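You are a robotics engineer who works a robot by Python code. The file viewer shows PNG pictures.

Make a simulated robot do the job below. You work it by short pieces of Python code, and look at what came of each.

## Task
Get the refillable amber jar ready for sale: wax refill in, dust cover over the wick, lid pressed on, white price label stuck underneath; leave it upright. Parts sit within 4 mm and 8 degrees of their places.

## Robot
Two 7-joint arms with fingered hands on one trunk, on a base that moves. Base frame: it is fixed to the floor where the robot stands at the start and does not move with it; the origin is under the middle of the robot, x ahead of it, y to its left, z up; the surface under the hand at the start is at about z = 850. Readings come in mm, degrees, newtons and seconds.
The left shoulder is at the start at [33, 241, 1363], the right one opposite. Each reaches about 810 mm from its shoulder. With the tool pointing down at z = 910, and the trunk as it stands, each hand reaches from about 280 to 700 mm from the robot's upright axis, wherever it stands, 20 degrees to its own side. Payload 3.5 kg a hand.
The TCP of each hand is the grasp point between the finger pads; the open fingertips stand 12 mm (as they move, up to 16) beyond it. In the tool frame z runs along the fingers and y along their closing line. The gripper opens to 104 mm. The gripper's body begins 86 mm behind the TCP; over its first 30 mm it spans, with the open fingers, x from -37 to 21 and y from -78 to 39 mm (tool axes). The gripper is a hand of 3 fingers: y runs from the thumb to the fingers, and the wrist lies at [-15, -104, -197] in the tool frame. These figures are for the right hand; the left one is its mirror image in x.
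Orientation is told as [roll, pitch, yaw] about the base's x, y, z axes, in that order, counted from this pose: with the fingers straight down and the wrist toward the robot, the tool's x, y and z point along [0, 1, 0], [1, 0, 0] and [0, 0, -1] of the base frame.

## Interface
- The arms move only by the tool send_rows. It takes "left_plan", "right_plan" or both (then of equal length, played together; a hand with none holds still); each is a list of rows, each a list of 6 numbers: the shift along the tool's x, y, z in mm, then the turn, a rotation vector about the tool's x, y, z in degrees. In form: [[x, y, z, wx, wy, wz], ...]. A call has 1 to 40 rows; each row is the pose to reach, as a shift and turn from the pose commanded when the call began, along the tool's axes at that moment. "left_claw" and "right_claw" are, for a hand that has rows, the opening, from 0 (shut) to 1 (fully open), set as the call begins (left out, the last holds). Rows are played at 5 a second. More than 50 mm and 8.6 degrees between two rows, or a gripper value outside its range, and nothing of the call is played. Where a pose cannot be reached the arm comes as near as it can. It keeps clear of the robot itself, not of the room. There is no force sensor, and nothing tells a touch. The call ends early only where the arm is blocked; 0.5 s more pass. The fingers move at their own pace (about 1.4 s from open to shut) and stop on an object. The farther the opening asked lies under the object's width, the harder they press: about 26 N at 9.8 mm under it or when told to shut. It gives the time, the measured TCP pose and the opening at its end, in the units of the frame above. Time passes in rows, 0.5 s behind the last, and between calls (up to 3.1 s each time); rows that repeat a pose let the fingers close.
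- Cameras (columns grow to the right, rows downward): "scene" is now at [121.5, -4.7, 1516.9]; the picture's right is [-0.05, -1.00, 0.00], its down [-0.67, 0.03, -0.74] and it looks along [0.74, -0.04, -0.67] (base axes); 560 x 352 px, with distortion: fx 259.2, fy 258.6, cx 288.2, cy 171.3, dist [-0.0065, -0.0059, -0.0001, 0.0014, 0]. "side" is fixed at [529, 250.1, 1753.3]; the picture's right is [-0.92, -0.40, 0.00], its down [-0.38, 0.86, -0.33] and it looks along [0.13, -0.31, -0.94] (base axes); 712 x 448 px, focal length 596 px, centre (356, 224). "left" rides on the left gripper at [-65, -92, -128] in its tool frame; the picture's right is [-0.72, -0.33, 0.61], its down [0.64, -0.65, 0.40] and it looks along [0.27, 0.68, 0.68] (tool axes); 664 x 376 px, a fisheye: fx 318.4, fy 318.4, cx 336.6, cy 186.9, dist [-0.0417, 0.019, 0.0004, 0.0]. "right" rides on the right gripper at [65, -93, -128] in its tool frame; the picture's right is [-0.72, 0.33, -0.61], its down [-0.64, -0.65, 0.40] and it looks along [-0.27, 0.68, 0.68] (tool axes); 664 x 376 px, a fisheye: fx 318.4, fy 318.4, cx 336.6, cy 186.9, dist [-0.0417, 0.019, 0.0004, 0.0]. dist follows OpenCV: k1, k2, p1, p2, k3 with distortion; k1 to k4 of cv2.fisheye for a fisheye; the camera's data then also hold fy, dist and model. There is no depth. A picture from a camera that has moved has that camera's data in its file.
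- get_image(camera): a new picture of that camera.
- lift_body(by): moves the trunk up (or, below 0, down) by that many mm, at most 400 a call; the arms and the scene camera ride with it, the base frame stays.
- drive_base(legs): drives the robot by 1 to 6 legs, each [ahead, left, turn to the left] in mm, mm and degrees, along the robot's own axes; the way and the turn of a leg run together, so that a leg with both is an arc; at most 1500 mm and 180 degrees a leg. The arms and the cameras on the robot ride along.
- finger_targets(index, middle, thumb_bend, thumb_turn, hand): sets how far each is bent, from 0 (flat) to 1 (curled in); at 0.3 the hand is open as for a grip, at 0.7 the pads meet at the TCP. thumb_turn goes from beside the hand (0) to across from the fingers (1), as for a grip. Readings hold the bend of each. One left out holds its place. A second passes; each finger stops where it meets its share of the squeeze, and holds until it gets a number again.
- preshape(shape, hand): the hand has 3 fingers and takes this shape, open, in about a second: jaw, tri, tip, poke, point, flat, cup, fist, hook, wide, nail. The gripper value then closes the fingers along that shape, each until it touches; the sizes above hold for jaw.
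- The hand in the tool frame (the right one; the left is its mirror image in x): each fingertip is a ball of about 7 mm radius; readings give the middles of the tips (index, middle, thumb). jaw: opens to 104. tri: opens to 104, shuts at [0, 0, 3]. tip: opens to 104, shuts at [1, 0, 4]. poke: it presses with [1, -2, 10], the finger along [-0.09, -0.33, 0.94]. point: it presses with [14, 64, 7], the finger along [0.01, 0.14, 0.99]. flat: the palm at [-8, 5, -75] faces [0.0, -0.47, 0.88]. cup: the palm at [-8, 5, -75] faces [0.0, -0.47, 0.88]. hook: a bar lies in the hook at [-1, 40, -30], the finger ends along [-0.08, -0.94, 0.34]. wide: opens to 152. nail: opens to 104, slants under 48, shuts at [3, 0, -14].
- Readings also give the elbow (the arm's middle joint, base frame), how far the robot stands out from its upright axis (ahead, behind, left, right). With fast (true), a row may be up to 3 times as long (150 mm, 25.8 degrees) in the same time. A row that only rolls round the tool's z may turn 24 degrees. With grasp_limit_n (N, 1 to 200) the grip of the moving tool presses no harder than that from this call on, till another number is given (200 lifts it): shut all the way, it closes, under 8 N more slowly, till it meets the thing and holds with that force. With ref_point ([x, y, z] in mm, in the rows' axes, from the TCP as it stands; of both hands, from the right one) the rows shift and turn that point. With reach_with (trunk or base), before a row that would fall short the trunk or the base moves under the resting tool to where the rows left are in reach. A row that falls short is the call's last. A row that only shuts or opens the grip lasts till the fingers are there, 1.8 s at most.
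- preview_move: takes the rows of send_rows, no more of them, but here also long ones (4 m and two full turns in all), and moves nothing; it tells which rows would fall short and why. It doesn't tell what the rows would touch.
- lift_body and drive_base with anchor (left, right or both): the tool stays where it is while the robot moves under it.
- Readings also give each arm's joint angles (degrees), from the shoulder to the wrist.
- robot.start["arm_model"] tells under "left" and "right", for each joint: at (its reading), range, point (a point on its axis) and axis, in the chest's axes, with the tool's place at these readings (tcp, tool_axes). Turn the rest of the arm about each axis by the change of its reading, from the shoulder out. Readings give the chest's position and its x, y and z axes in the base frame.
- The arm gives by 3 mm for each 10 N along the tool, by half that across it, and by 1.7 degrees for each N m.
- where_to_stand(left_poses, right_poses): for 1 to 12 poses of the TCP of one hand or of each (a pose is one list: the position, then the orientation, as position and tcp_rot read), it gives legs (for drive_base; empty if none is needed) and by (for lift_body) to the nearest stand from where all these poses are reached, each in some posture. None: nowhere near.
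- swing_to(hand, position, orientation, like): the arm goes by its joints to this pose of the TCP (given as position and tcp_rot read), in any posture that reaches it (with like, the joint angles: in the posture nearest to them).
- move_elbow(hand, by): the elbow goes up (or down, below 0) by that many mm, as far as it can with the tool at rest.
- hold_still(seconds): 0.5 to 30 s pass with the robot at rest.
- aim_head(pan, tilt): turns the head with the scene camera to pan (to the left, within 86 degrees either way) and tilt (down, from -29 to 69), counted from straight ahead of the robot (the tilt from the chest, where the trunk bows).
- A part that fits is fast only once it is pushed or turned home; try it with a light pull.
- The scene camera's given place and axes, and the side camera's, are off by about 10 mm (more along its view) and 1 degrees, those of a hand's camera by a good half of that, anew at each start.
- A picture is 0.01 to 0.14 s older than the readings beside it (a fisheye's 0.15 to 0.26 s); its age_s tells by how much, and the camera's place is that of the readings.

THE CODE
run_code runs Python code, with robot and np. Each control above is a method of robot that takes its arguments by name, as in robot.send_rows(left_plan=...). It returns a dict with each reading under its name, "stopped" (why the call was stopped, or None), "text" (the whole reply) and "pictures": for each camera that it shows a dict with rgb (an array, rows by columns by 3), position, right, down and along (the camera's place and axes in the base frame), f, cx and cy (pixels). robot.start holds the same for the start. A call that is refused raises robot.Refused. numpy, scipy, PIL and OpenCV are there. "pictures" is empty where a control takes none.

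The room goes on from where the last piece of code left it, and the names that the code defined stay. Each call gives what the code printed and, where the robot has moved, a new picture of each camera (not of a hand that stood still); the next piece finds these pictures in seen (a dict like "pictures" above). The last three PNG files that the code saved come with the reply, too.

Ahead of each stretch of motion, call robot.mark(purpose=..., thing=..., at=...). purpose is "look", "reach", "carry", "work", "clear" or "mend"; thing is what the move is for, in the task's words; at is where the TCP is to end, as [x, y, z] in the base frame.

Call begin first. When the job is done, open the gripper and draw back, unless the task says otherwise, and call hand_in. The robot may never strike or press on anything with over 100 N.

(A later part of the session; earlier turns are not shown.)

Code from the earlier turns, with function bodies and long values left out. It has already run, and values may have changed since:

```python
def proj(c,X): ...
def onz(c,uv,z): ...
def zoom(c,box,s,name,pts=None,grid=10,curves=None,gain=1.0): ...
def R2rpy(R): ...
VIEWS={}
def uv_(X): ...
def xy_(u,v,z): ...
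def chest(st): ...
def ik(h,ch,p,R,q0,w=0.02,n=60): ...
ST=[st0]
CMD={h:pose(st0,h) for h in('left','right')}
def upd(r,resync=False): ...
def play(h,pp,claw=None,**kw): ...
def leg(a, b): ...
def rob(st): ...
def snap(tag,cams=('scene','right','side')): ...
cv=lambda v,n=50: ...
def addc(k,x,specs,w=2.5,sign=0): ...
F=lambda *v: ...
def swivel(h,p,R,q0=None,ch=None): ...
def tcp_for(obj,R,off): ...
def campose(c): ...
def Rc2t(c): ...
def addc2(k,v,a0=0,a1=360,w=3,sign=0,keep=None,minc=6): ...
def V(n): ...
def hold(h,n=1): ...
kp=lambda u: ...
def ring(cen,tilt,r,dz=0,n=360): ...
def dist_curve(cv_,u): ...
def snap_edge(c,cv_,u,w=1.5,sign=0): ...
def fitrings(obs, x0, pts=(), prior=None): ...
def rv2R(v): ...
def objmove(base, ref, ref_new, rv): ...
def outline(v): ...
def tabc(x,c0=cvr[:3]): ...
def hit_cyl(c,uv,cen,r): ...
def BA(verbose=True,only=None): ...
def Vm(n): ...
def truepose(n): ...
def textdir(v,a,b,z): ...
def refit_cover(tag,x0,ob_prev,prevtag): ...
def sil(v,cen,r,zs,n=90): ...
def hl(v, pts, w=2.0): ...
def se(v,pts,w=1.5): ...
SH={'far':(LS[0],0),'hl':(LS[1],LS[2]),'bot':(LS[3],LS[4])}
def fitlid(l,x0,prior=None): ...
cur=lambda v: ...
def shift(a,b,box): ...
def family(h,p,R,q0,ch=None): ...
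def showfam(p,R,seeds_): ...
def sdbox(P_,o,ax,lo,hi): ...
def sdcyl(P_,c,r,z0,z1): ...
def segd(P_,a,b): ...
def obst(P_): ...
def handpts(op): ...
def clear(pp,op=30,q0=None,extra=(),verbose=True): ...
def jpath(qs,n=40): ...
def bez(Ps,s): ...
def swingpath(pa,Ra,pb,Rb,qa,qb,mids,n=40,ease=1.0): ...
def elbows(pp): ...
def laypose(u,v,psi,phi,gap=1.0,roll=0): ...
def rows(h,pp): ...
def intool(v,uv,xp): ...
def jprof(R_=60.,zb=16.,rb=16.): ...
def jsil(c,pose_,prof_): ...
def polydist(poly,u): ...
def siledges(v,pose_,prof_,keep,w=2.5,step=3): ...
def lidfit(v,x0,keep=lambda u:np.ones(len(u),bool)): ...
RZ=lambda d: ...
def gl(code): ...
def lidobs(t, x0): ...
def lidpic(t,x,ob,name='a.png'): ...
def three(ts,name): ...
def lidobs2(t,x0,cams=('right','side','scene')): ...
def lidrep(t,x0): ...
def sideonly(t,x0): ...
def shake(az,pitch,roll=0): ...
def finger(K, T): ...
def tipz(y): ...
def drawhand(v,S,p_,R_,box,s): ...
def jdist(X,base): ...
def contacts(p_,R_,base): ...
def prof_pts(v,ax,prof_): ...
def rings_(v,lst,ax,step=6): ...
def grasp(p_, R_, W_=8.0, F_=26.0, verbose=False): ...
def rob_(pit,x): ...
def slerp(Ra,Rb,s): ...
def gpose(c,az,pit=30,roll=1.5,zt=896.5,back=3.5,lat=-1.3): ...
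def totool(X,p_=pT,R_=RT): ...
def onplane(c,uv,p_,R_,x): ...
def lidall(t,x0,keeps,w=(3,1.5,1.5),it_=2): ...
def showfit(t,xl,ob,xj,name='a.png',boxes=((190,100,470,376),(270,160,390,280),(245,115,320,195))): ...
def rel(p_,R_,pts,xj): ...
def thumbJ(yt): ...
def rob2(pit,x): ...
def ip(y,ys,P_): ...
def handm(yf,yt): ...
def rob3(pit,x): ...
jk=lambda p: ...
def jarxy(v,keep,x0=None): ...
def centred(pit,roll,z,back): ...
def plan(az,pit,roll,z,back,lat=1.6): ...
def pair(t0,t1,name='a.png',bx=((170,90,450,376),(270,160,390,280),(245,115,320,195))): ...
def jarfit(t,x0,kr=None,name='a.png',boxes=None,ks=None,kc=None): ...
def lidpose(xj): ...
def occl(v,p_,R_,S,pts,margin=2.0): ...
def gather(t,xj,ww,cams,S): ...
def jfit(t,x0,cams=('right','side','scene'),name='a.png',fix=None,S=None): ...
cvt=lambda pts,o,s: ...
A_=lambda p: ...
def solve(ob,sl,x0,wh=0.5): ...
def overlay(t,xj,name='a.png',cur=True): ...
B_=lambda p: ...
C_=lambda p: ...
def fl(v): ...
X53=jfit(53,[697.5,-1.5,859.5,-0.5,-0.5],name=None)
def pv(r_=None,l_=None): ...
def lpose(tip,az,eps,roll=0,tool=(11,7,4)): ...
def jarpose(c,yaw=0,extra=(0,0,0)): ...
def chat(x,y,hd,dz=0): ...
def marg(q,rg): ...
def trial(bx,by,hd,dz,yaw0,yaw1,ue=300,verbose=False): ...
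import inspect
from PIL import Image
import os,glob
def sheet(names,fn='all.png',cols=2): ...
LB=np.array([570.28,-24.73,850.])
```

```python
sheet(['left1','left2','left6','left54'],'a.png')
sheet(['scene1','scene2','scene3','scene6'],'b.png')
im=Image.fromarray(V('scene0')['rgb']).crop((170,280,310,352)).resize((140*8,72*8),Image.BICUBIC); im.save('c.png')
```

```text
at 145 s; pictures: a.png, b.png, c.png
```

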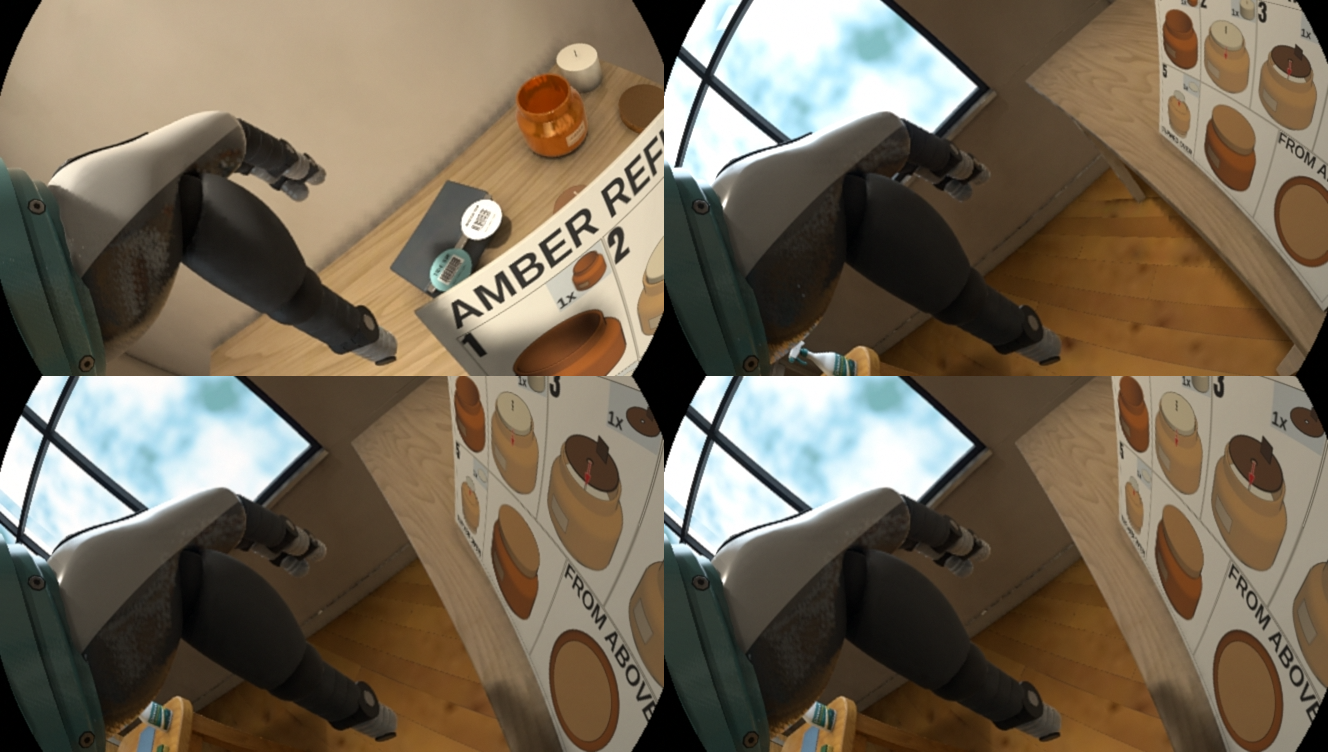

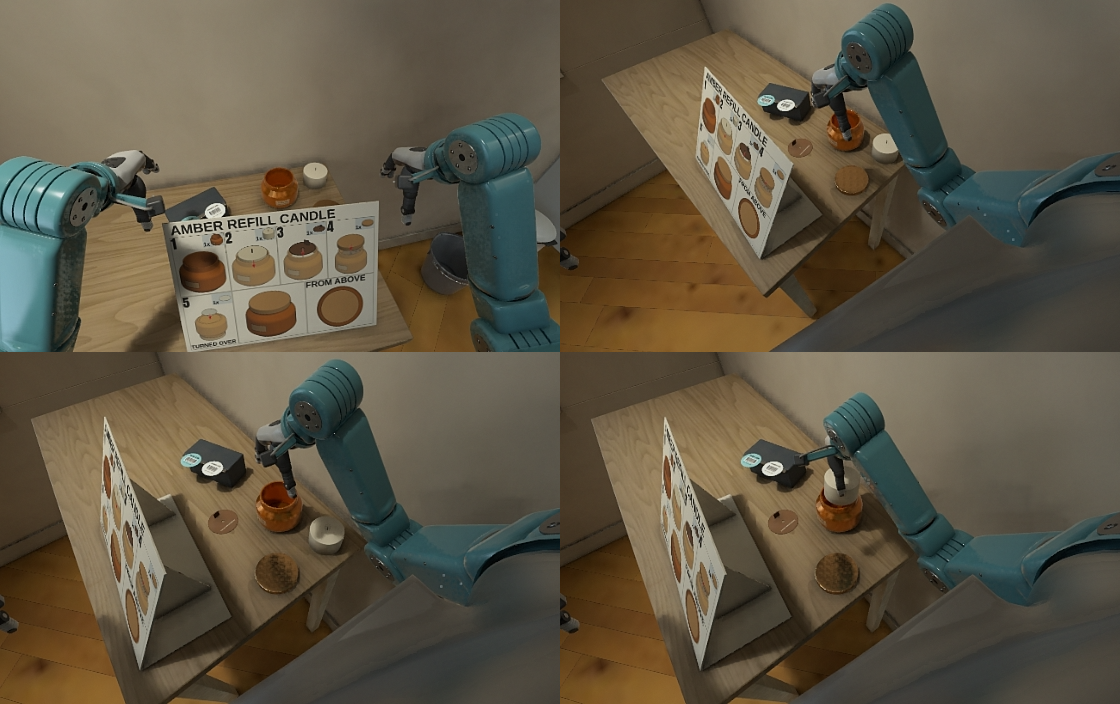

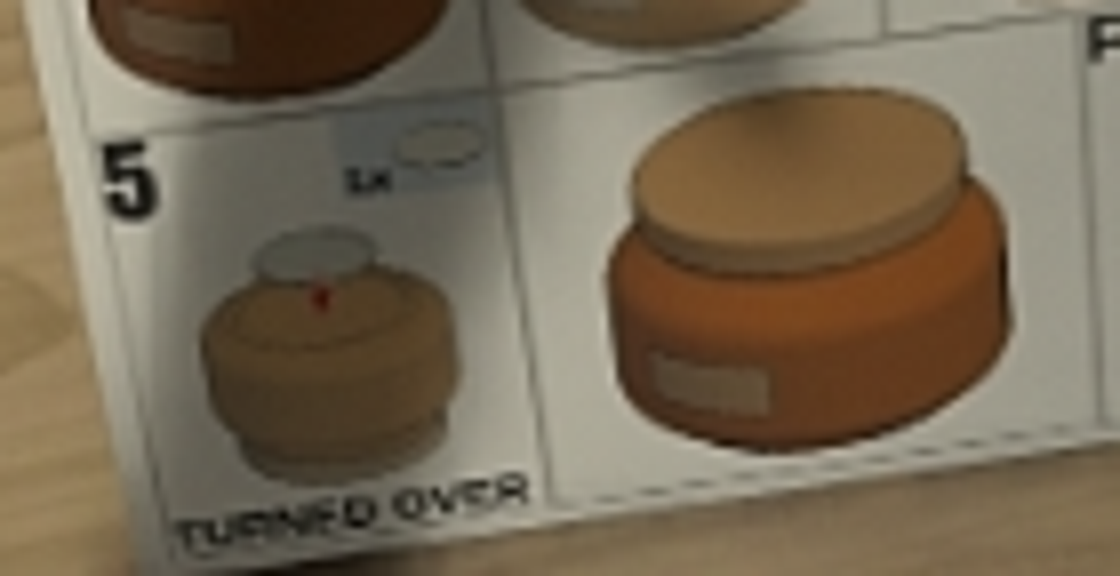

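```python
from scipy.spatial.transform import Rotation as Rot
ch0=chest(ST[0]); print(ch0)
am=robot.start['arm_model']
for h in ('left','right'):
    print(h, am[h] if h=='left' else '')
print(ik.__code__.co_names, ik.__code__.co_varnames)
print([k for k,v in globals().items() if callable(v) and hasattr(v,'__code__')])
```

```text
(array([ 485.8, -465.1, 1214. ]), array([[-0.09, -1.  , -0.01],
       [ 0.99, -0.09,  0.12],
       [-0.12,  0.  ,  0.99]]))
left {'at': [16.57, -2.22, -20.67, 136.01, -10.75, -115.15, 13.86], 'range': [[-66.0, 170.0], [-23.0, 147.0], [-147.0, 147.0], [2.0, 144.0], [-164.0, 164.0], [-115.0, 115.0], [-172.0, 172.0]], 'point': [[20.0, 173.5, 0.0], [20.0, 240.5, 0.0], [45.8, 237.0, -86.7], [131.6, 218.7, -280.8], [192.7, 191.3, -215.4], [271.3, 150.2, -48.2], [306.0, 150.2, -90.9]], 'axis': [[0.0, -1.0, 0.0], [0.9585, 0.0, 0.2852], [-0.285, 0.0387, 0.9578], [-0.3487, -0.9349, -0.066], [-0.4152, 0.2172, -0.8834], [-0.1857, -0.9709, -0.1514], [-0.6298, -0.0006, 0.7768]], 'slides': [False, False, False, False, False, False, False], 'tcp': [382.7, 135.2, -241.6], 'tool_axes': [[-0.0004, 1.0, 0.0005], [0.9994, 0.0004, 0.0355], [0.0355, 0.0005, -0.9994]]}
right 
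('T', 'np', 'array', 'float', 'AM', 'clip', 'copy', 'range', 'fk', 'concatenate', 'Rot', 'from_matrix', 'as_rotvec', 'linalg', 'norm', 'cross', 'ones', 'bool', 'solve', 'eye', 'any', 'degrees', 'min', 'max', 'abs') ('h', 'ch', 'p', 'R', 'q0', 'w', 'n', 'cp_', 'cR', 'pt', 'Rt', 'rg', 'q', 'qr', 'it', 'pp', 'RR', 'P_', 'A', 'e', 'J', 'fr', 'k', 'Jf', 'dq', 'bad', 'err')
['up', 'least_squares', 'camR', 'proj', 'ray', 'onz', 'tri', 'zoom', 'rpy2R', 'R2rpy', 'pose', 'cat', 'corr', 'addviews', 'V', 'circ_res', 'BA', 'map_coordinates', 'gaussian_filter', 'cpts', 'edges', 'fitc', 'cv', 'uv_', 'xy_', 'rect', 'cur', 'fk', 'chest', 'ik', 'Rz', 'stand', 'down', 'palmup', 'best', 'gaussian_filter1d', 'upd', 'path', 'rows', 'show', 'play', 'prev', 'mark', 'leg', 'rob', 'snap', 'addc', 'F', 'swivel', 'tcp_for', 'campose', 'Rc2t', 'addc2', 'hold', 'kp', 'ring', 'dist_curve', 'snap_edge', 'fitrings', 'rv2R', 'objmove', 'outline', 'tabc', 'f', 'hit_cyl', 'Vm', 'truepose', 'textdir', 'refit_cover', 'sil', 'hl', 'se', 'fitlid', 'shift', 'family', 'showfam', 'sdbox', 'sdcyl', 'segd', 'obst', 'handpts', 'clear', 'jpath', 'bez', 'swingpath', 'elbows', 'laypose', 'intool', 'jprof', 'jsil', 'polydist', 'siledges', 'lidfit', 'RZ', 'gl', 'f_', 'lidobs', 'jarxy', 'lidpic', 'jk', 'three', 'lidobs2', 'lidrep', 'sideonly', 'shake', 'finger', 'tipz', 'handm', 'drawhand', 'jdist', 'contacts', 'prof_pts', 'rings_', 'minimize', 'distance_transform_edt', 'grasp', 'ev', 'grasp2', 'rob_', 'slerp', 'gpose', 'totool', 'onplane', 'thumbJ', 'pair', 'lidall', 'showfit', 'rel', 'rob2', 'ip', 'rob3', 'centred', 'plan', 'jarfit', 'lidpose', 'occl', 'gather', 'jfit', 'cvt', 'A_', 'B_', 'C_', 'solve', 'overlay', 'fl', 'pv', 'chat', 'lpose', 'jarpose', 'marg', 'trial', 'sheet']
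at 145 s; pictures: none, as the robot has not moved
```

```python
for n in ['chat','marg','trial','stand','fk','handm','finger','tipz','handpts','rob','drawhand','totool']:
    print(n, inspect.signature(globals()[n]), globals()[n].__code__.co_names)
ch1=chat(345,-665,76) if len(inspect.signature(chat).parameters)>=3 else None
print(ch1)
```

```text
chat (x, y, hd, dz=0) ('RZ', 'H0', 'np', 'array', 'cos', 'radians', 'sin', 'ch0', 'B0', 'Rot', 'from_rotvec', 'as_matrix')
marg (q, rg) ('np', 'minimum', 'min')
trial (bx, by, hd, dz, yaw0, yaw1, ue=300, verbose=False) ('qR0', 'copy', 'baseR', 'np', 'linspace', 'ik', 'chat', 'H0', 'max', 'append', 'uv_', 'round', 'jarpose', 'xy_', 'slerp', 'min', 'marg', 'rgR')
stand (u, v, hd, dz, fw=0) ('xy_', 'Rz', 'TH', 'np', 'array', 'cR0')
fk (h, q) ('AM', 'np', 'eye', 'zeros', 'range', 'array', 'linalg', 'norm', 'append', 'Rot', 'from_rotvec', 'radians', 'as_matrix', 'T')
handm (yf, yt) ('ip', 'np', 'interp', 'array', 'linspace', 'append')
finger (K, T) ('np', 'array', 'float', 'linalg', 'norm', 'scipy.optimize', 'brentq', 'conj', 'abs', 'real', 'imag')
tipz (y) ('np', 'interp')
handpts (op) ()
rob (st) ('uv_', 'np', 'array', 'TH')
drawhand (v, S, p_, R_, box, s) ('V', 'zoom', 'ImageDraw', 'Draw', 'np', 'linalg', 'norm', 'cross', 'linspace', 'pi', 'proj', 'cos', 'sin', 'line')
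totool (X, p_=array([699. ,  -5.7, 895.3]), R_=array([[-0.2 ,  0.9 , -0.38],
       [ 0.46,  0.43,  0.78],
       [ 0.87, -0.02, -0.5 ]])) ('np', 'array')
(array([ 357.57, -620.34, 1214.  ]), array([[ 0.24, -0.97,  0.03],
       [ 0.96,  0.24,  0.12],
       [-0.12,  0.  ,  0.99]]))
at 145 s; pictures: none, as the robot has not moved
```

```python
qR=np.array(ST[0]['right_joint angles'])
out=ik('right',ch1,*CMD['right'],qR); print(out)
qq=out[0]
p0_,R0_=CMD['right']
for s in np.linspace(0,1,6):
    tgt=xy_(343+(300-343)*s,204+(5-204)*s,850)
    d=tgt-LB
    o=ik('right',ch1,p0_+d-[0,0,20],R0_,qq); qq=o[0]
    print(s,np.round(o[0]),o[1], uv_(o[2]).round()[[3,5]] if np.ndim(o[2])==2 else o[2])
print(handm(55,-69))
print(handpts(30))
```

```text
(array([ 28.38,   2.86, -29.81,  77.38, -54.16, -30.49, 144.73]), np.float64(0.0475480938310141), array([[ 530.67, -643.38, 1211.56],
       [ 595.65, -659.71, 1211.55],
       [ 608.1 , -628.83, 1127.44],
       [ 628.92, -530.47,  939.57],
       [ 612.64, -440.59,  919.11],
       [ 566.16, -257.83,  934.93],
       [ 579.19, -204.82,  928.05]]))
0.0 [ 28.   1. -28.  73. -61. -28. 151.] 0.006022417369824574 [[ 302. -303.  938.]
 [ 297.  -25.  915.]]
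0.2 [ 20.   5. -29.  84. -58. -30. 146.] 0.0029566110419449883 [[ 303. -344.  924.]
 [ 288.  -64.  915.]]
0.4 [ 13.   8. -30.  94. -57. -33. 145.] 0.0019224463446175068 [[ 303. -383.  916.]
 [ 280. -104.  915.]]
0.6000000000000001 [  6.  11. -30. 102. -58. -34. 144.] 0.0016945059654836776 [[ 301. -422.  912.]
 [ 271. -144.  915.]]
0.8 [ -1.  13. -30. 109. -61. -35. 145.] 0.0019386513063973437 [[ 297. -461.  914.]
 [ 263. -184.  915.]]
1.0 [ -8.  15. -29. 115. -65. -34. 148.] 0.002648179043020715 [[ 291. -501.  921.]
 [ 254. -224.  915.]]
[(array([ 12.,  28., -77.]), np.float64(10.0), 'iprox'), (array([ 11.67,  30.15, -70.1 ]), np.float64(9.75), 'iprox'), (array([ 11.33,  32.3 , -63.2 ]), np.float64(9.5), 'iprox'), (array([ 11.  ,  34.44, -56.3 ]), np.float64(9.25), 'iprox'), (array([ 10.67,  36.59, -49.4 ]), np.float64(9.0), 'iprox'), (array([ 10.33,  38.74, -42.5 ]), np.float64(8.75), 'iprox'), (array([ 10.  ,  40.89, -35.6 ]), np.float64(8.5), 'iprox'), (array([ 10.  ,  40.89, -35.6 ]), np.float64(7.5), 'imid'), (array([  9.58,  42.23, -31.55]), np.float64(7.416666666666667), 'imid'), (array([  9.17,  43.58, -27.5 ]), np.float64(7.333333333333333), 'imid'), (array([  8.75,  44.92, -23.44]), np.float64(7.25), 'imid'), (array([  8.33,  46.26, -19.39]), np.float64(7.166666666666667), 'imid'), (array([  7.92,  47.61, -15.34]), np.float64(7.083333333333333), 'imid'), (array([  7.5 ,  48.95, -11.29]), np.float64(7.0), 'imid'), (array([  7.5 ,  48.95, -11.29]), np.float64(7.0), 'idist'), (array([ 7.25, 49.96, -8.85]), np.float64(7.0), 'idist'), (array([ 7.  , 50.97, -6.42]), np.float64(7.0), 'idist'), (array([ 6.75, 51.98, -3.99]), np.float64(7.0), 'idist'), (array([ 6.5 , 52.98, -1.55]), np.float64(7.0), 'idist'), (array([ 6.25, 53.99,  0.88]), np.float64(7.0), 'idist'), (array([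 6.  , 55.  ,  3.31]), np.float64(7.0), 'idist'), (array([-10.,  31., -75.]), np.float64(10.0), 'mprox'), (array([-10.08,  35.7 , -68.99]), np.float64(9.75), 'mprox'), (array([-10.17,  40.4 , -62.98]), np.float64(9.5), 'mprox'), (array([-10.25,  45.11, -56.96]), np.float64(9.25), 'mprox'), (array([-10.33,  49.81, -50.95]), np.float64(9.0), 'mprox'), (array([-10.42,  54.51, -44.94]), np.float64(8.75), 'mprox'), (array([-10.5 ,  59.21, -38.93]), np.float64(8.5), 'mprox'), (array([-10.5 ,  59.21, -38.93]), np.float64(7.5), 'mmid'), (array([-10.58,  59.42, -34.31]), np.float64(7.416666666666667), 'mmid'), (array([-10.67,  59.62, -29.69]), np.float64(7.333333333333333), 'mmid'), (array([-10.75,  59.82, -25.07]), np.float64(7.25), 'mmid'), (array([-10.83,  60.02, -20.45]), np.float64(7.166666666666667), 'mmid'), (array([-10.92,  60.22, -15.83]), np.float64(7.083333333333333), 'mmid'), (array([-11.  ,  60.42, -11.21]), np.float64(7.0), 'mmid'), (array([-11.  ,  60.42, -11.21]), np.float64(7.0), 'mdist'), (array([-11.  ,  59.52,  -8.66]), np.float64(7.0), 'mdist'), (array([-11.  ,  58.61,  -6.12]), np.float64(7.0), 'mdist'), (array([-11.  ,  57.71,  -3.58]), np.float64(7.0), 'mdist'), (array([-11.  ,  56.81,  -1.04]), np.float64(7.0), 'mdist'), (array([-11.  ,  55.9 ,   1.51]), np.float64(7.0), 'mdist'), (array([-11.  ,  55.  ,   4.05]), np.float64(7.0), 'mdist'), (array([  6., -29., -92.]), np.float64(14.5), 'tprox0.0'), (array([  5.38, -30.69, -86.75]), np.float64(14.1875), 'tprox0.1'), (array([  4.75, -32.38, -81.5 ]), np.float64(13.875), 'tprox0.2'), (array([  4.12, -34.06, -76.25]), np.float64(13.5625), 'tprox0.4'), (array([  3.5 , -35.75, -71.  ]), np.float64(13.25), 'tprox0.5'), (array([  2.88, -37.44, -65.75]), np.float64(12.9375), 'tprox0.6'), (array([  2.25, -39.12, -60.5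 ]), np.float64(12.625), 'tprox0.8'), (array([  1.62, -40.81, -55.25]), np.float64(12.3125), 'tprox0.9'), (array([  1. , -42.5, -50. ]), np.float64(12.0), 'tprox1.0'), (array([  1. , -42.5, -50. ]), np.float64(10.0), 'tmid0.0'), (array([  0.69, -43.56, -45.88]), np.float64(9.85), 'tmid0.1'), (array([  0.38, -44.62, -41.75]), np.float64(9.7), 'tmid0.2'), (array([  0.06, -45.69, -37.62]), np.float64(9.55), 'tmid0.4'), (array([ -0.25, -46.75, -33.5 ]), np.float64(9.4), 'tmid0.5'), (array([ -0.56, -47.81, -29.38]), np.float64(9.25), 'tmid0.6'), (array([ -0.88, -48.88, -25.25]), np.float64(9.100000000000001), 'tmid0.8'), (array([ -1.19, -49.94, -21.12]), np.float64(8.950000000000001), 'tmid0.9'), (array([ -1.5, -51. , -17. ]), np.float64(8.8), 'tmid1.0'), (array([ -1.5, -51. , -17. ]), np.float64(8.8), 'tdist0.0'), (array([ -1.31, -36.  , -14.62]), np.float64(8.700000000000001), 'tdist0.1'), (array([ -1.12, -21.  , -12.25]), np.float64(8.600000000000001), 'tdist0.2'), (array([-0.94, -6.  , -9.88]), np.float64(8.5), 'tdist0.4'), (array([-0.75,  9.  , -7.5 ]), np.float64(8.4), 'tdist0.5'), (array([-0.56, 24.  , -5.12]), np.float64(8.3), 'tdist0.6'), (array([-0.38, 39.  , -2.75]), np.float64(8.2), 'tdist0.8'), (array([-0.19, 54.  , -0.38]), np.float64(8.1), 'tdist0.9'), (array([ 0., 69.,  2.]), np.float64(8.0), 'tdist1.0'), (array([-18.,  28., -77.]), 13, 'palm'), (array([-18. ,  19.2, -81.7]), 13, 'palm'), (array([-18. ,  10.4, -86.4]), 13, 'palm'), (array([-18. ,   1.6, -91.1]), 13, 'palm'), (array([-18. ,  -7.2, -95.8]), 13, 'palm'), (array([ -18. ,  -16. , -100.5]), 13, 'palm'), (array([ -18. ,  -24.8, -105.2]), 13, 'palm'), (array([ -18. ,  -33.6, -109.9]), 13, 'palm'), (array([ -18. ,  -42.4, -114.6]), 13, 'palm'), (array([  0.,  28., -77.]), 13, 'palm'), (array([  0. ,  19.2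, -81.7]), 13, 'palm'), (array([  0. ,  10.4, -86.4]), 13, 'palm'), (array([  0. ,   1.6, -91.1]), 13, 'palm'), (array([  0. ,  -7.2, -95.8]), 13, 'palm'), (array([   0. ,  -16. , -100.5]), 13, 'palm'), (array([   0. ,  -24.8, -105.2]), 13, 'palm'), (array([   0. ,  -33.6, -109.9]), 13, 'palm'), (array([   0. ,  -42.4, -114.6]), 13, 'palm'), (array([ 12.,  28., -77.]), 13, 'palm'), (array([ 12. ,  19.2, -81.7]), 13, 'palm'), (array([ 12. ,  10.4, -86.4]), 13, 'palm'), (array([ 12. ,   1.6, -91.1]), 13, 'palm'), (array([ 12. ,  -7.2, -95.8]), 13, 'palm'), (array([  12. ,  -16. , -100.5]), 13, 'palm'), (array([  12. ,  -24.8, -105.2]), 13, 'palm'), (array([  12. ,  -33.6, -109.9]), 13, 'palm'), (array([  12. ,  -42.4, -114.6]), 13, 'palm')]
[((6, 22.0, 4), 8), ((-11, 22.0, 4), 8), ((0, -22.0, 3), 9), ((10, 41.2, -28), 10), ((-16, 41.2, -32), 10), ((0, -38.2, -28), 12), ((-3, 20, -85), 24), ((-8, -40, -75), 22), ((-8, -20, -115), 35), ((-12, -60, -150), 42), ((65, -93, -128), 26), ((30, -100, -150), 22)]
at 145 s; pictures: none, as the robot has not moved
```

```python
c=V('scene0')
for p in [(530,262),(525,290),(555,270),(445,290)]:
    print(p, onz(c,p,0))
Image.fromarray(c['rgb']).crop((400,180,560,352)).resize((960,1032),Image.BICUBIC).save('a.png')
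c=V('right0')
Image.fromarray(c['rgb']).crop((200,240,600,376)).resize((1200,408),Image.BICUBIC).save('b.png')
for p in [(350,345),(385,350),(430,350),(470,320),(400,320),(480,370)]:
    print(p, onz(c,p,0))
print(leg((488.7,-511.4,95.3),(345,-665,76)))
```

```text
(530, 262) [[  826.02 -1542.85     0.  ]]
(525, 290) [[  660.7  -1390.95     0.  ]]
(555, 270) [[  766.41 -1661.71    -0.  ]]
(445, 290) [[ 685.58 -927.61    0.  ]]
(350, 345) [[  837.1  -1102.12     0.  ]]
(385, 350) [[  913.44 -1343.31     0.  ]]
(430, 350) [[ 1068.8  -1733.63     0.  ]]
(470, 320) [[ 1490.1  -2166.16     0.  ]]
(400, 320) [[ 1133.19 -1391.11     0.  ]]
(480, 370) [[ 1144.65 -2449.45     0.  ]]
[-164.8, 132.3, -19.3]
at 145 s; pictures: a.png, b.png
```

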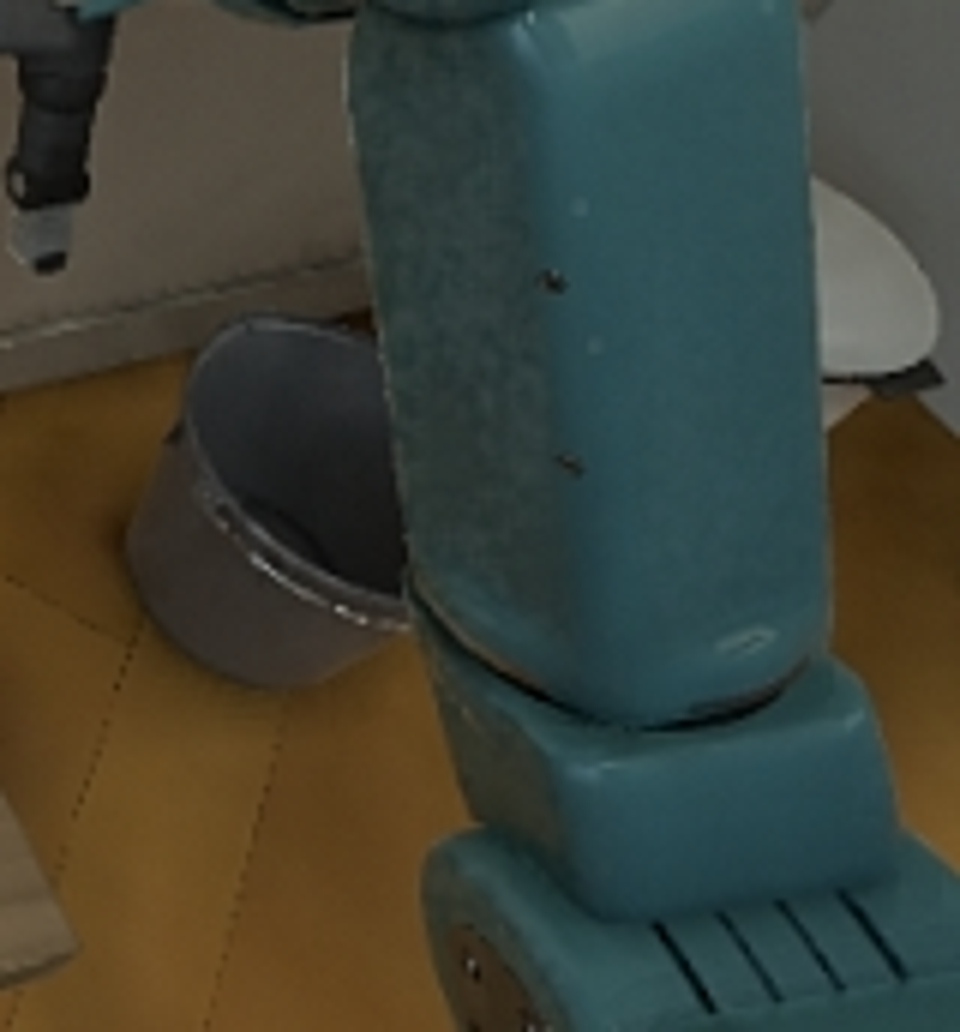

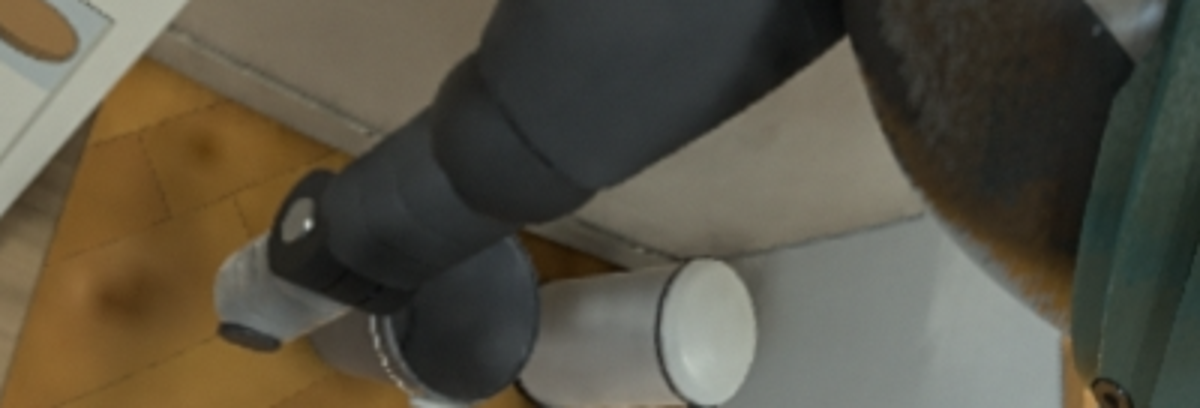

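```python
robot.mark(purpose='mend',thing='white price label',at=[582,-36,914])
r=robot.drive_base(legs=[leg((488.7,-511.4,95.3),(345,-665,76))],anchor='right')
print(r['text'])
cr=CMD['right']; upd(r,resync=True)
print(cr[0],CMD['right'][0], Rot.from_matrix(cr[1].T@CMD['right'][1]).as_rotvec()*57.3)
```

```text
time_s: 149.6
left_position: [222.7, -174.4, 1005.4]
left_tcp_rot: [0.3, -13.6, 86.2]
left_grip_width: 103.7
left_shape: jaw
left_bend: [0.3, 0.3, 0.3, 0.97]
left_fingertips: [[-6.7, 58.0, 3.2], [10.9, 58.9, 3.5], [-0.1, -59.2, 1.2]]
left_joint angles: [21.2, 5.4, -6.6, 143.8, -7.8, -108.5, 12.3]
left_elbow: [129.6, -439.1, 929.0]
right_position: [578.9, -35.8, 912.5]
right_tcp_rot: [76.4, -5.7, 24.8]
right_grip_width: 106.1
right_shape: wide
right_bend: [0.33, 0.34, 0.06, 0.97]
right_fingertips: [[5.1, 55.4, 3.8], [-11.9, 53.6, 4.6], [-2.4, -69.7, -4.0]]
right_joint angles: [28.2, 3.2, -30.0, 77.9, -53.9, -30.9, 144.8]
right_elbow: [630.3, -529.3, 941.3]
trunk travel left (down, up): [-308.0, 446.0]
robot x, y, heading: [347.9, -662.5, 76.2]
stands out: [713.0, 240.0, 317.0, 310.0]
chest position: [357.4, -619.4, 1213.3]
chest axes: [[0.2361, 0.9641, -0.1219], [-0.9713, 0.2379, 0.0002], [0.0292, 0.1183, 0.9925]]
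head pan, tilt: [-33.1, 52.9]
[581.9  -35.63 914.07] [578.9 -35.8 912.5] [ 0.14 -0.02  0.08]
at 150 s; pictures: scene, right, left, side
```

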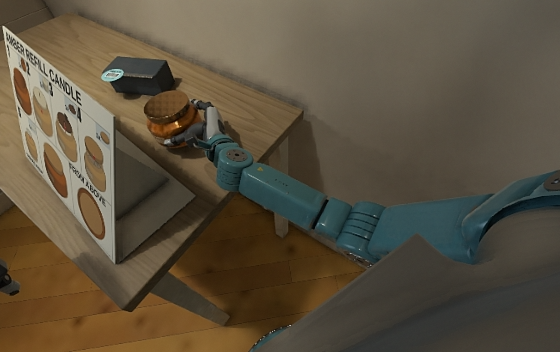

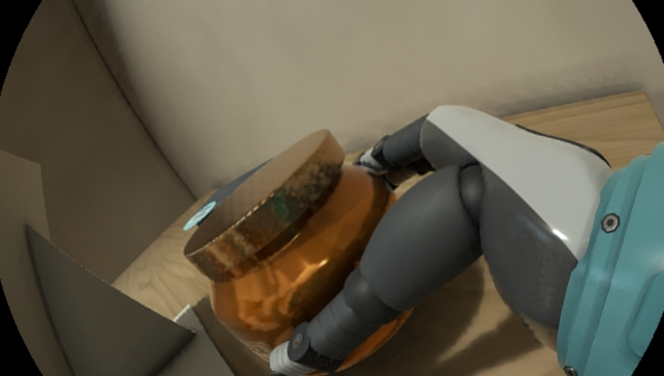

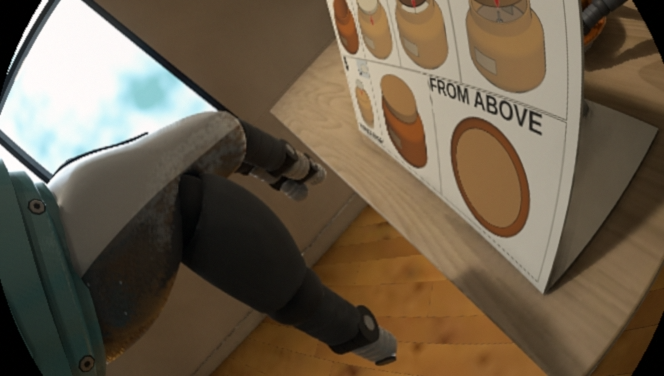

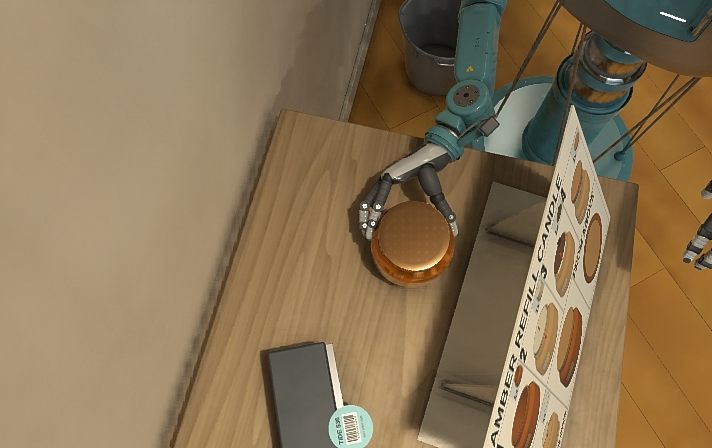

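```python
snap('57',cams=('scene','right','side','left'))
print(X53 if 'X53' in globals() else None)
print(SH if 'SH' in globals() else None)
for t in ('55','56','57'):
    try:
        x=jfit(t,[569,-22,869,-2.5,-1.5],name='a.png')
        print(t,x)
    except Exception as e: print(t,e)
```

```text
[699.73  -3.21 858.77  -1.58  -1.27]
{'far': (np.float64(50.06646715874057), 0), 'hl': (np.float64(49.53626676074255), np.float64(0.28217815178133315)), 'bot': (np.float64(50.10923251505129), np.float64(-13.86295751489142))}
55 %d format: a real number is required, not str
56 %d format: a real number is required, not str
57 %d format: a real number is required, not str
at 150 s; pictures: none, as the robot has not moved
```

```python
for t in (55,57):
    x=jfit(t,[569,-22,869,-2.5,-1.5],name='a.png' if t==55 else 'b.png')
    print(t,x)
```

```text
55 ('right', 'side', 'scene') bottom [571.7 -25.  868.6] txy [-3.2 -1.9] tilt 3.7 toward 121 low edge 865.3 handoff [0.1 0.9 2.6] rms 0.65
55 [571.71 -24.99 868.62  -3.15  -1.89]
57 ('right', 'side', 'scene') bottom [568.9 -25.2 868.2] txy [-3.7 -1.7] tilt 4.0 toward 115 low edge 864.5 handoff [-0.8  0.8  2.7] rms 0.50
57 [568.86 -25.25 868.19  -3.67  -1.69]
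at 150 s; pictures: a.png, b.png
```

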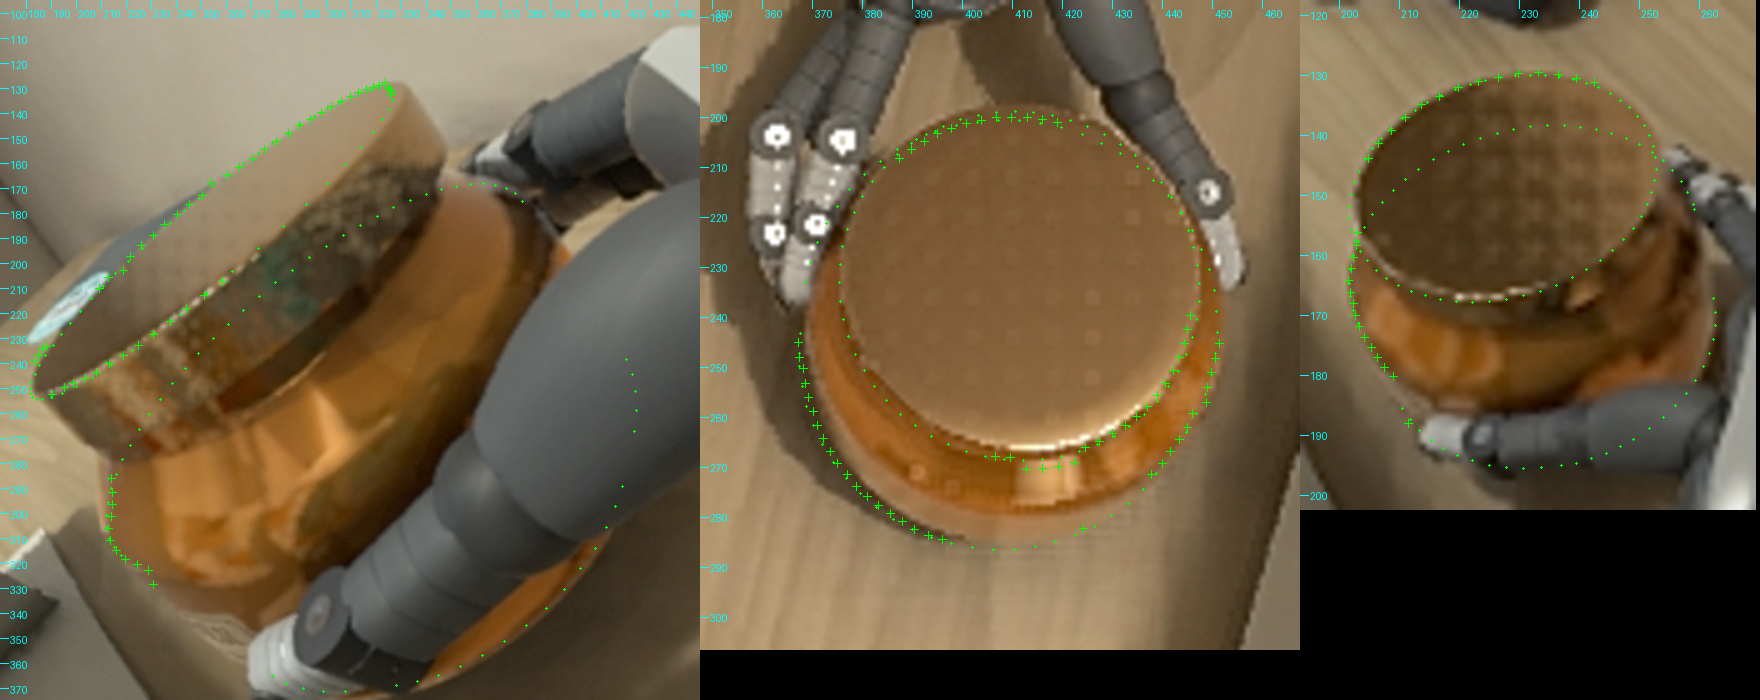

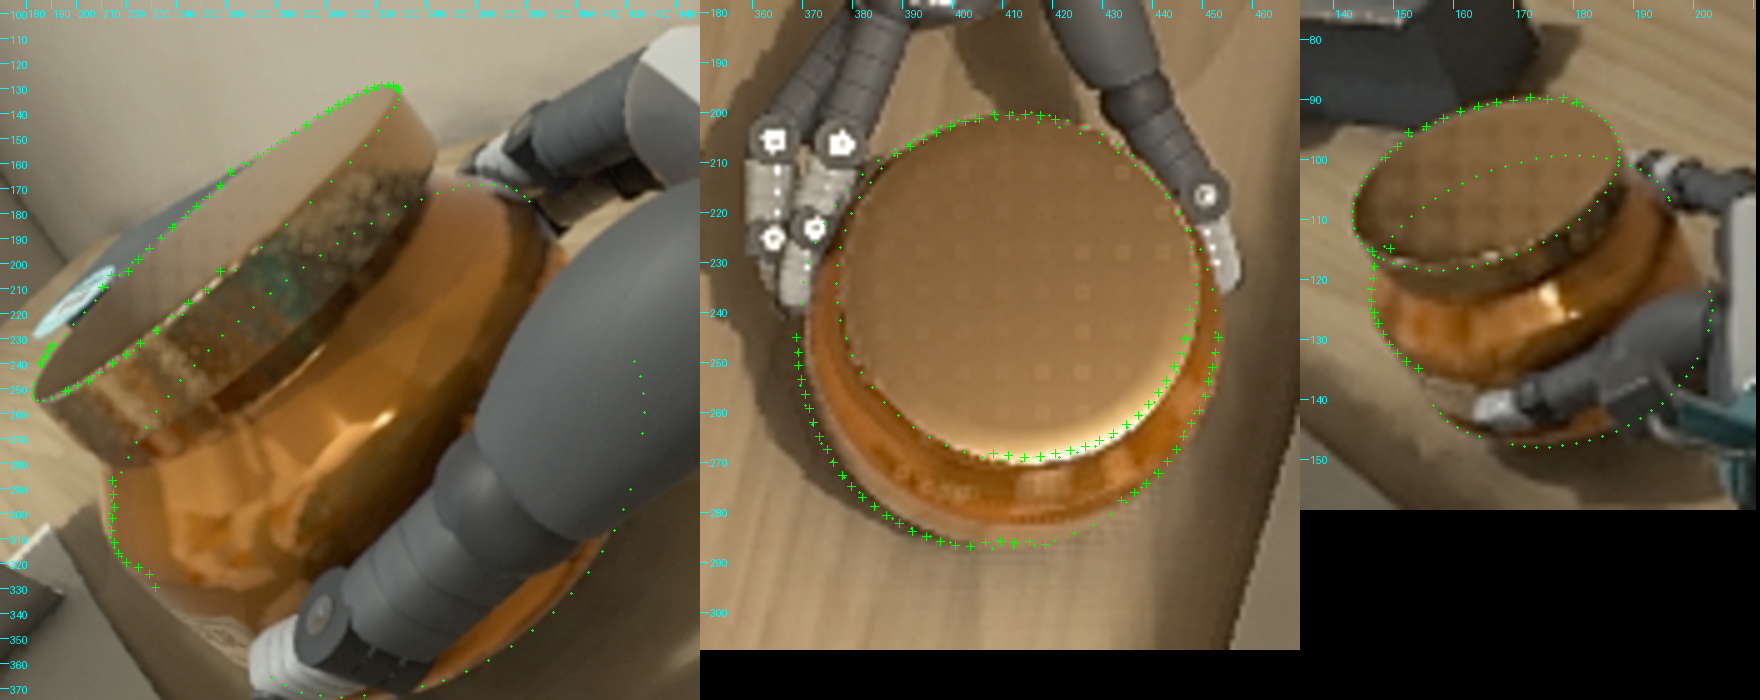

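```python
X57=np.array([568.86,-25.25,868.19,-3.67,-1.69])
p_,R_=CMD['right']
lv=-np.r_[X57[3:5],0]
Qf=Rot.from_rotvec(np.radians(lv)).as_matrix(); Qp=Rot.from_rotvec(np.radians(lv*1.5/4.04)).as_matrix()
off=Qf@(p_-X57[:3]); print(off)
pt=LB+off+[0,0,-0.9]; Rt=Qp@R_
print(pt,R2rpy(Rt))
pp=[(p_+(pt-p_)*s, slerp(R_,Rt,min(1,s*1.3))) for s in (0.3,0.6,0.8,0.92,1.0)]
o=ik('right',chest(ST[0]),pt,Rt,ST[0]['right_joint angles']); print(o[0].round(),uv_(o[2]).round()[3:])
robot.mark(purpose='mend',thing='white price label',at=[float(x) for x in pt.round()])
r=play('right',pp)
snap('58')
x58=jfit(58,[570.3,-24.7,850,-0.3,-0.1],name='a.png')
```

```text
[ 11.33 -13.35  43.23]
[581.61 -38.08 892.33] [77.91 -5.7  24.65]
[ 27.   1. -28.  73. -65. -26. 155.] [[ 301. -306.  935.]
 [ 303. -216.  907.]
 [ 297.  -27.  908.]
 [ 319.   23.  903.]]
t 150.8 stopped None | right [583.5 -36.9 894. ] uv [354.12 189.7  894.  ] rot [77.9, -5.7, 24.8] w 106.0 err [1.89 1.18 1.67] [-0.01 -0.    0.15]
   q [26.8, 1.7, -27.5, 73.5, -64.6, -26.2, 154.4] elbow [ 301. -307.  938.] tips [[5.1, 55.4, 3.8], [-11.9, 53.6, 4.6], [-0.8, -69.7, -4.1]] bend [0.33, 0.34, 0.06, 0.97] chest [357.0, -619.9, 1213.3]
58 ('right', 'side', 'scene') bottom [571.1 -26.1 850.3] txy [-1.1 -0.3] tilt 1.1 toward 105 low edge 849.2 handoff [-0.7  0.4  1.3] rms 0.43
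at 151 s; pictures: scene, right, side, a.png
```

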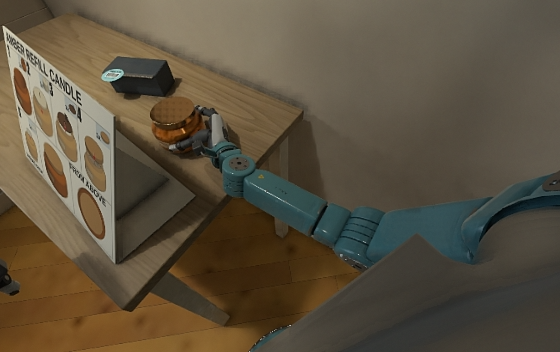

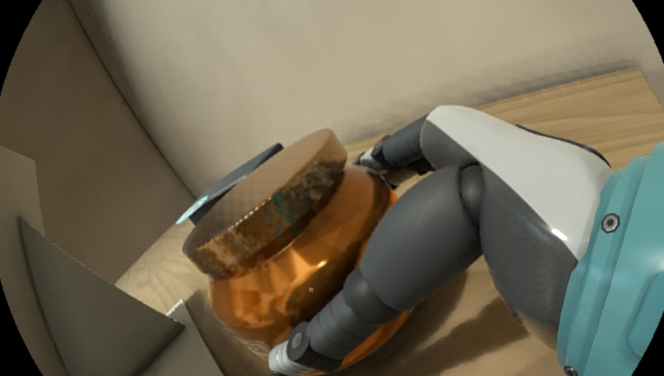

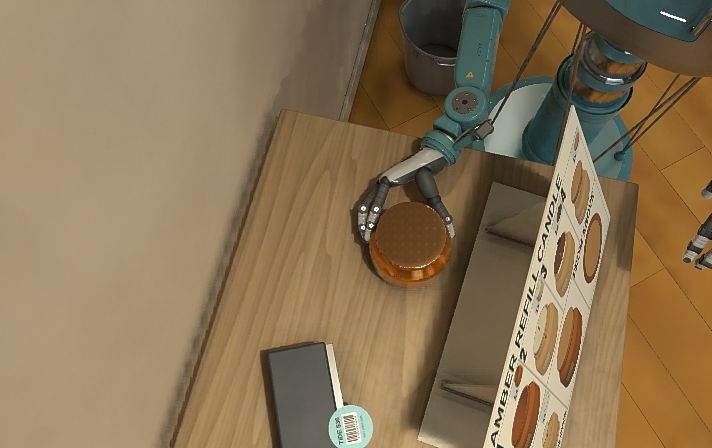

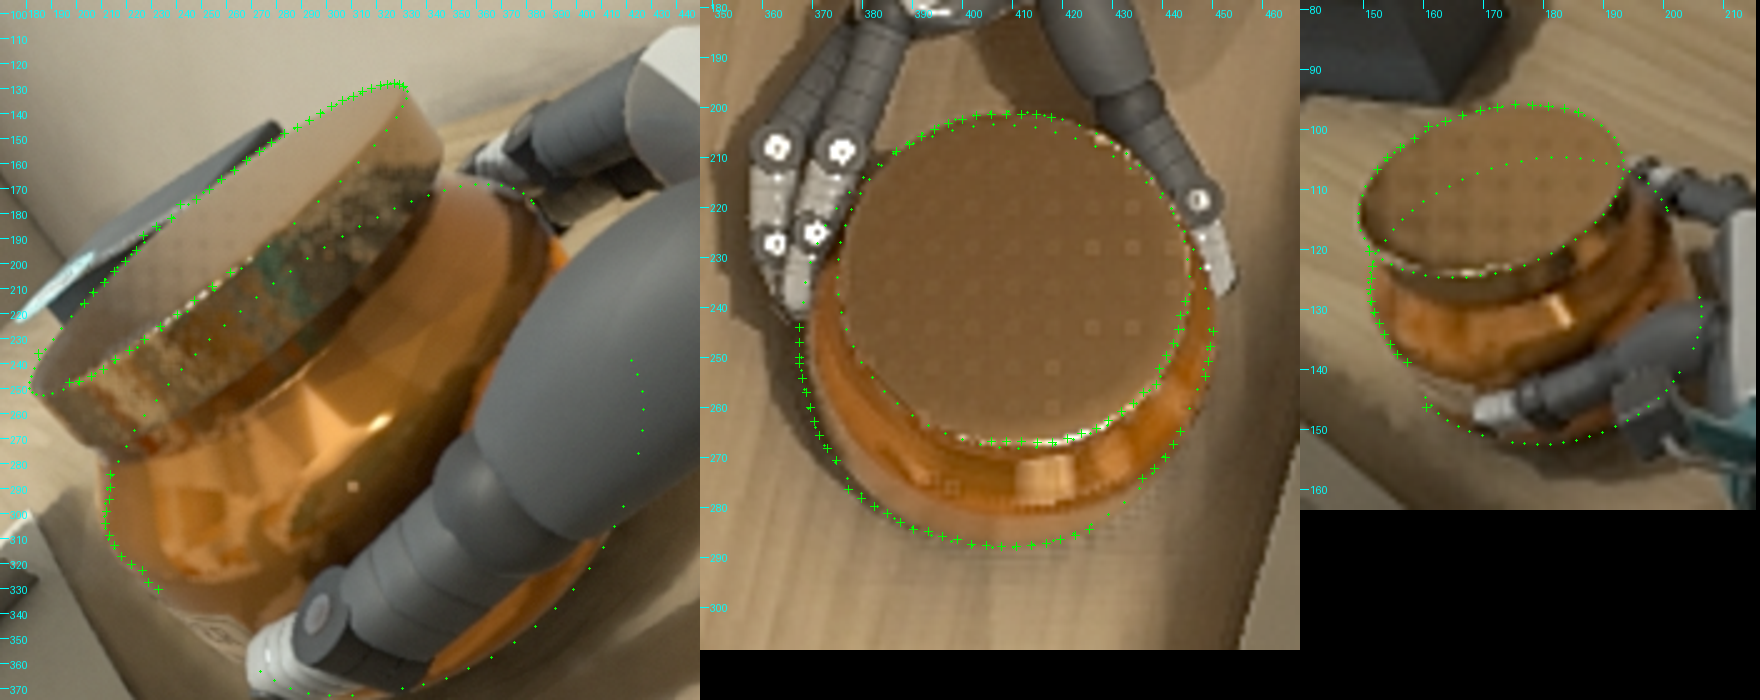

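```python
x52=jfit(52,[570.3,-24.7,850,0,0],name='b.png')
x52s=jfit(52,[570.3,-24.7,850,0,0],cams=('side','scene'),name='c.png')
x58s=jfit(58,[570.3,-24.7,850,0,0],cams=('side','scene'),name='c.png')
ims=[np.array(Image.fromarray(V(n)['rgb']).crop((355,190,465,300)).resize((770,770),Image.BICUBIC)) for n in ('side52','side58')]
Image.fromarray(np.hstack(ims)).save('a.png')
```

```text
52 ('right', 'side', 'scene') bottom [570.6 -24.4 849.8] txy [ 0.4 -0.1] tilt 0.4 toward -110 low edge 849.5 handoff [-0.   0.   1.4] rms 0.43
52 ('side', 'scene') bottom [570.4 -24.6 849.8] txy [0.1 0.2] tilt 0.2 toward -35 low edge 849.6 handoff [0. 0. 0.] rms 0.49
58 ('side', 'scene') bottom [570.3 -26.1 850.2] txy [-1.1  0.4] tilt 1.2 toward 71 low edge 849.1 handoff [0. 0. 0.] rms 0.44
at 151 s; pictures: b.png, c.png, a.png
```

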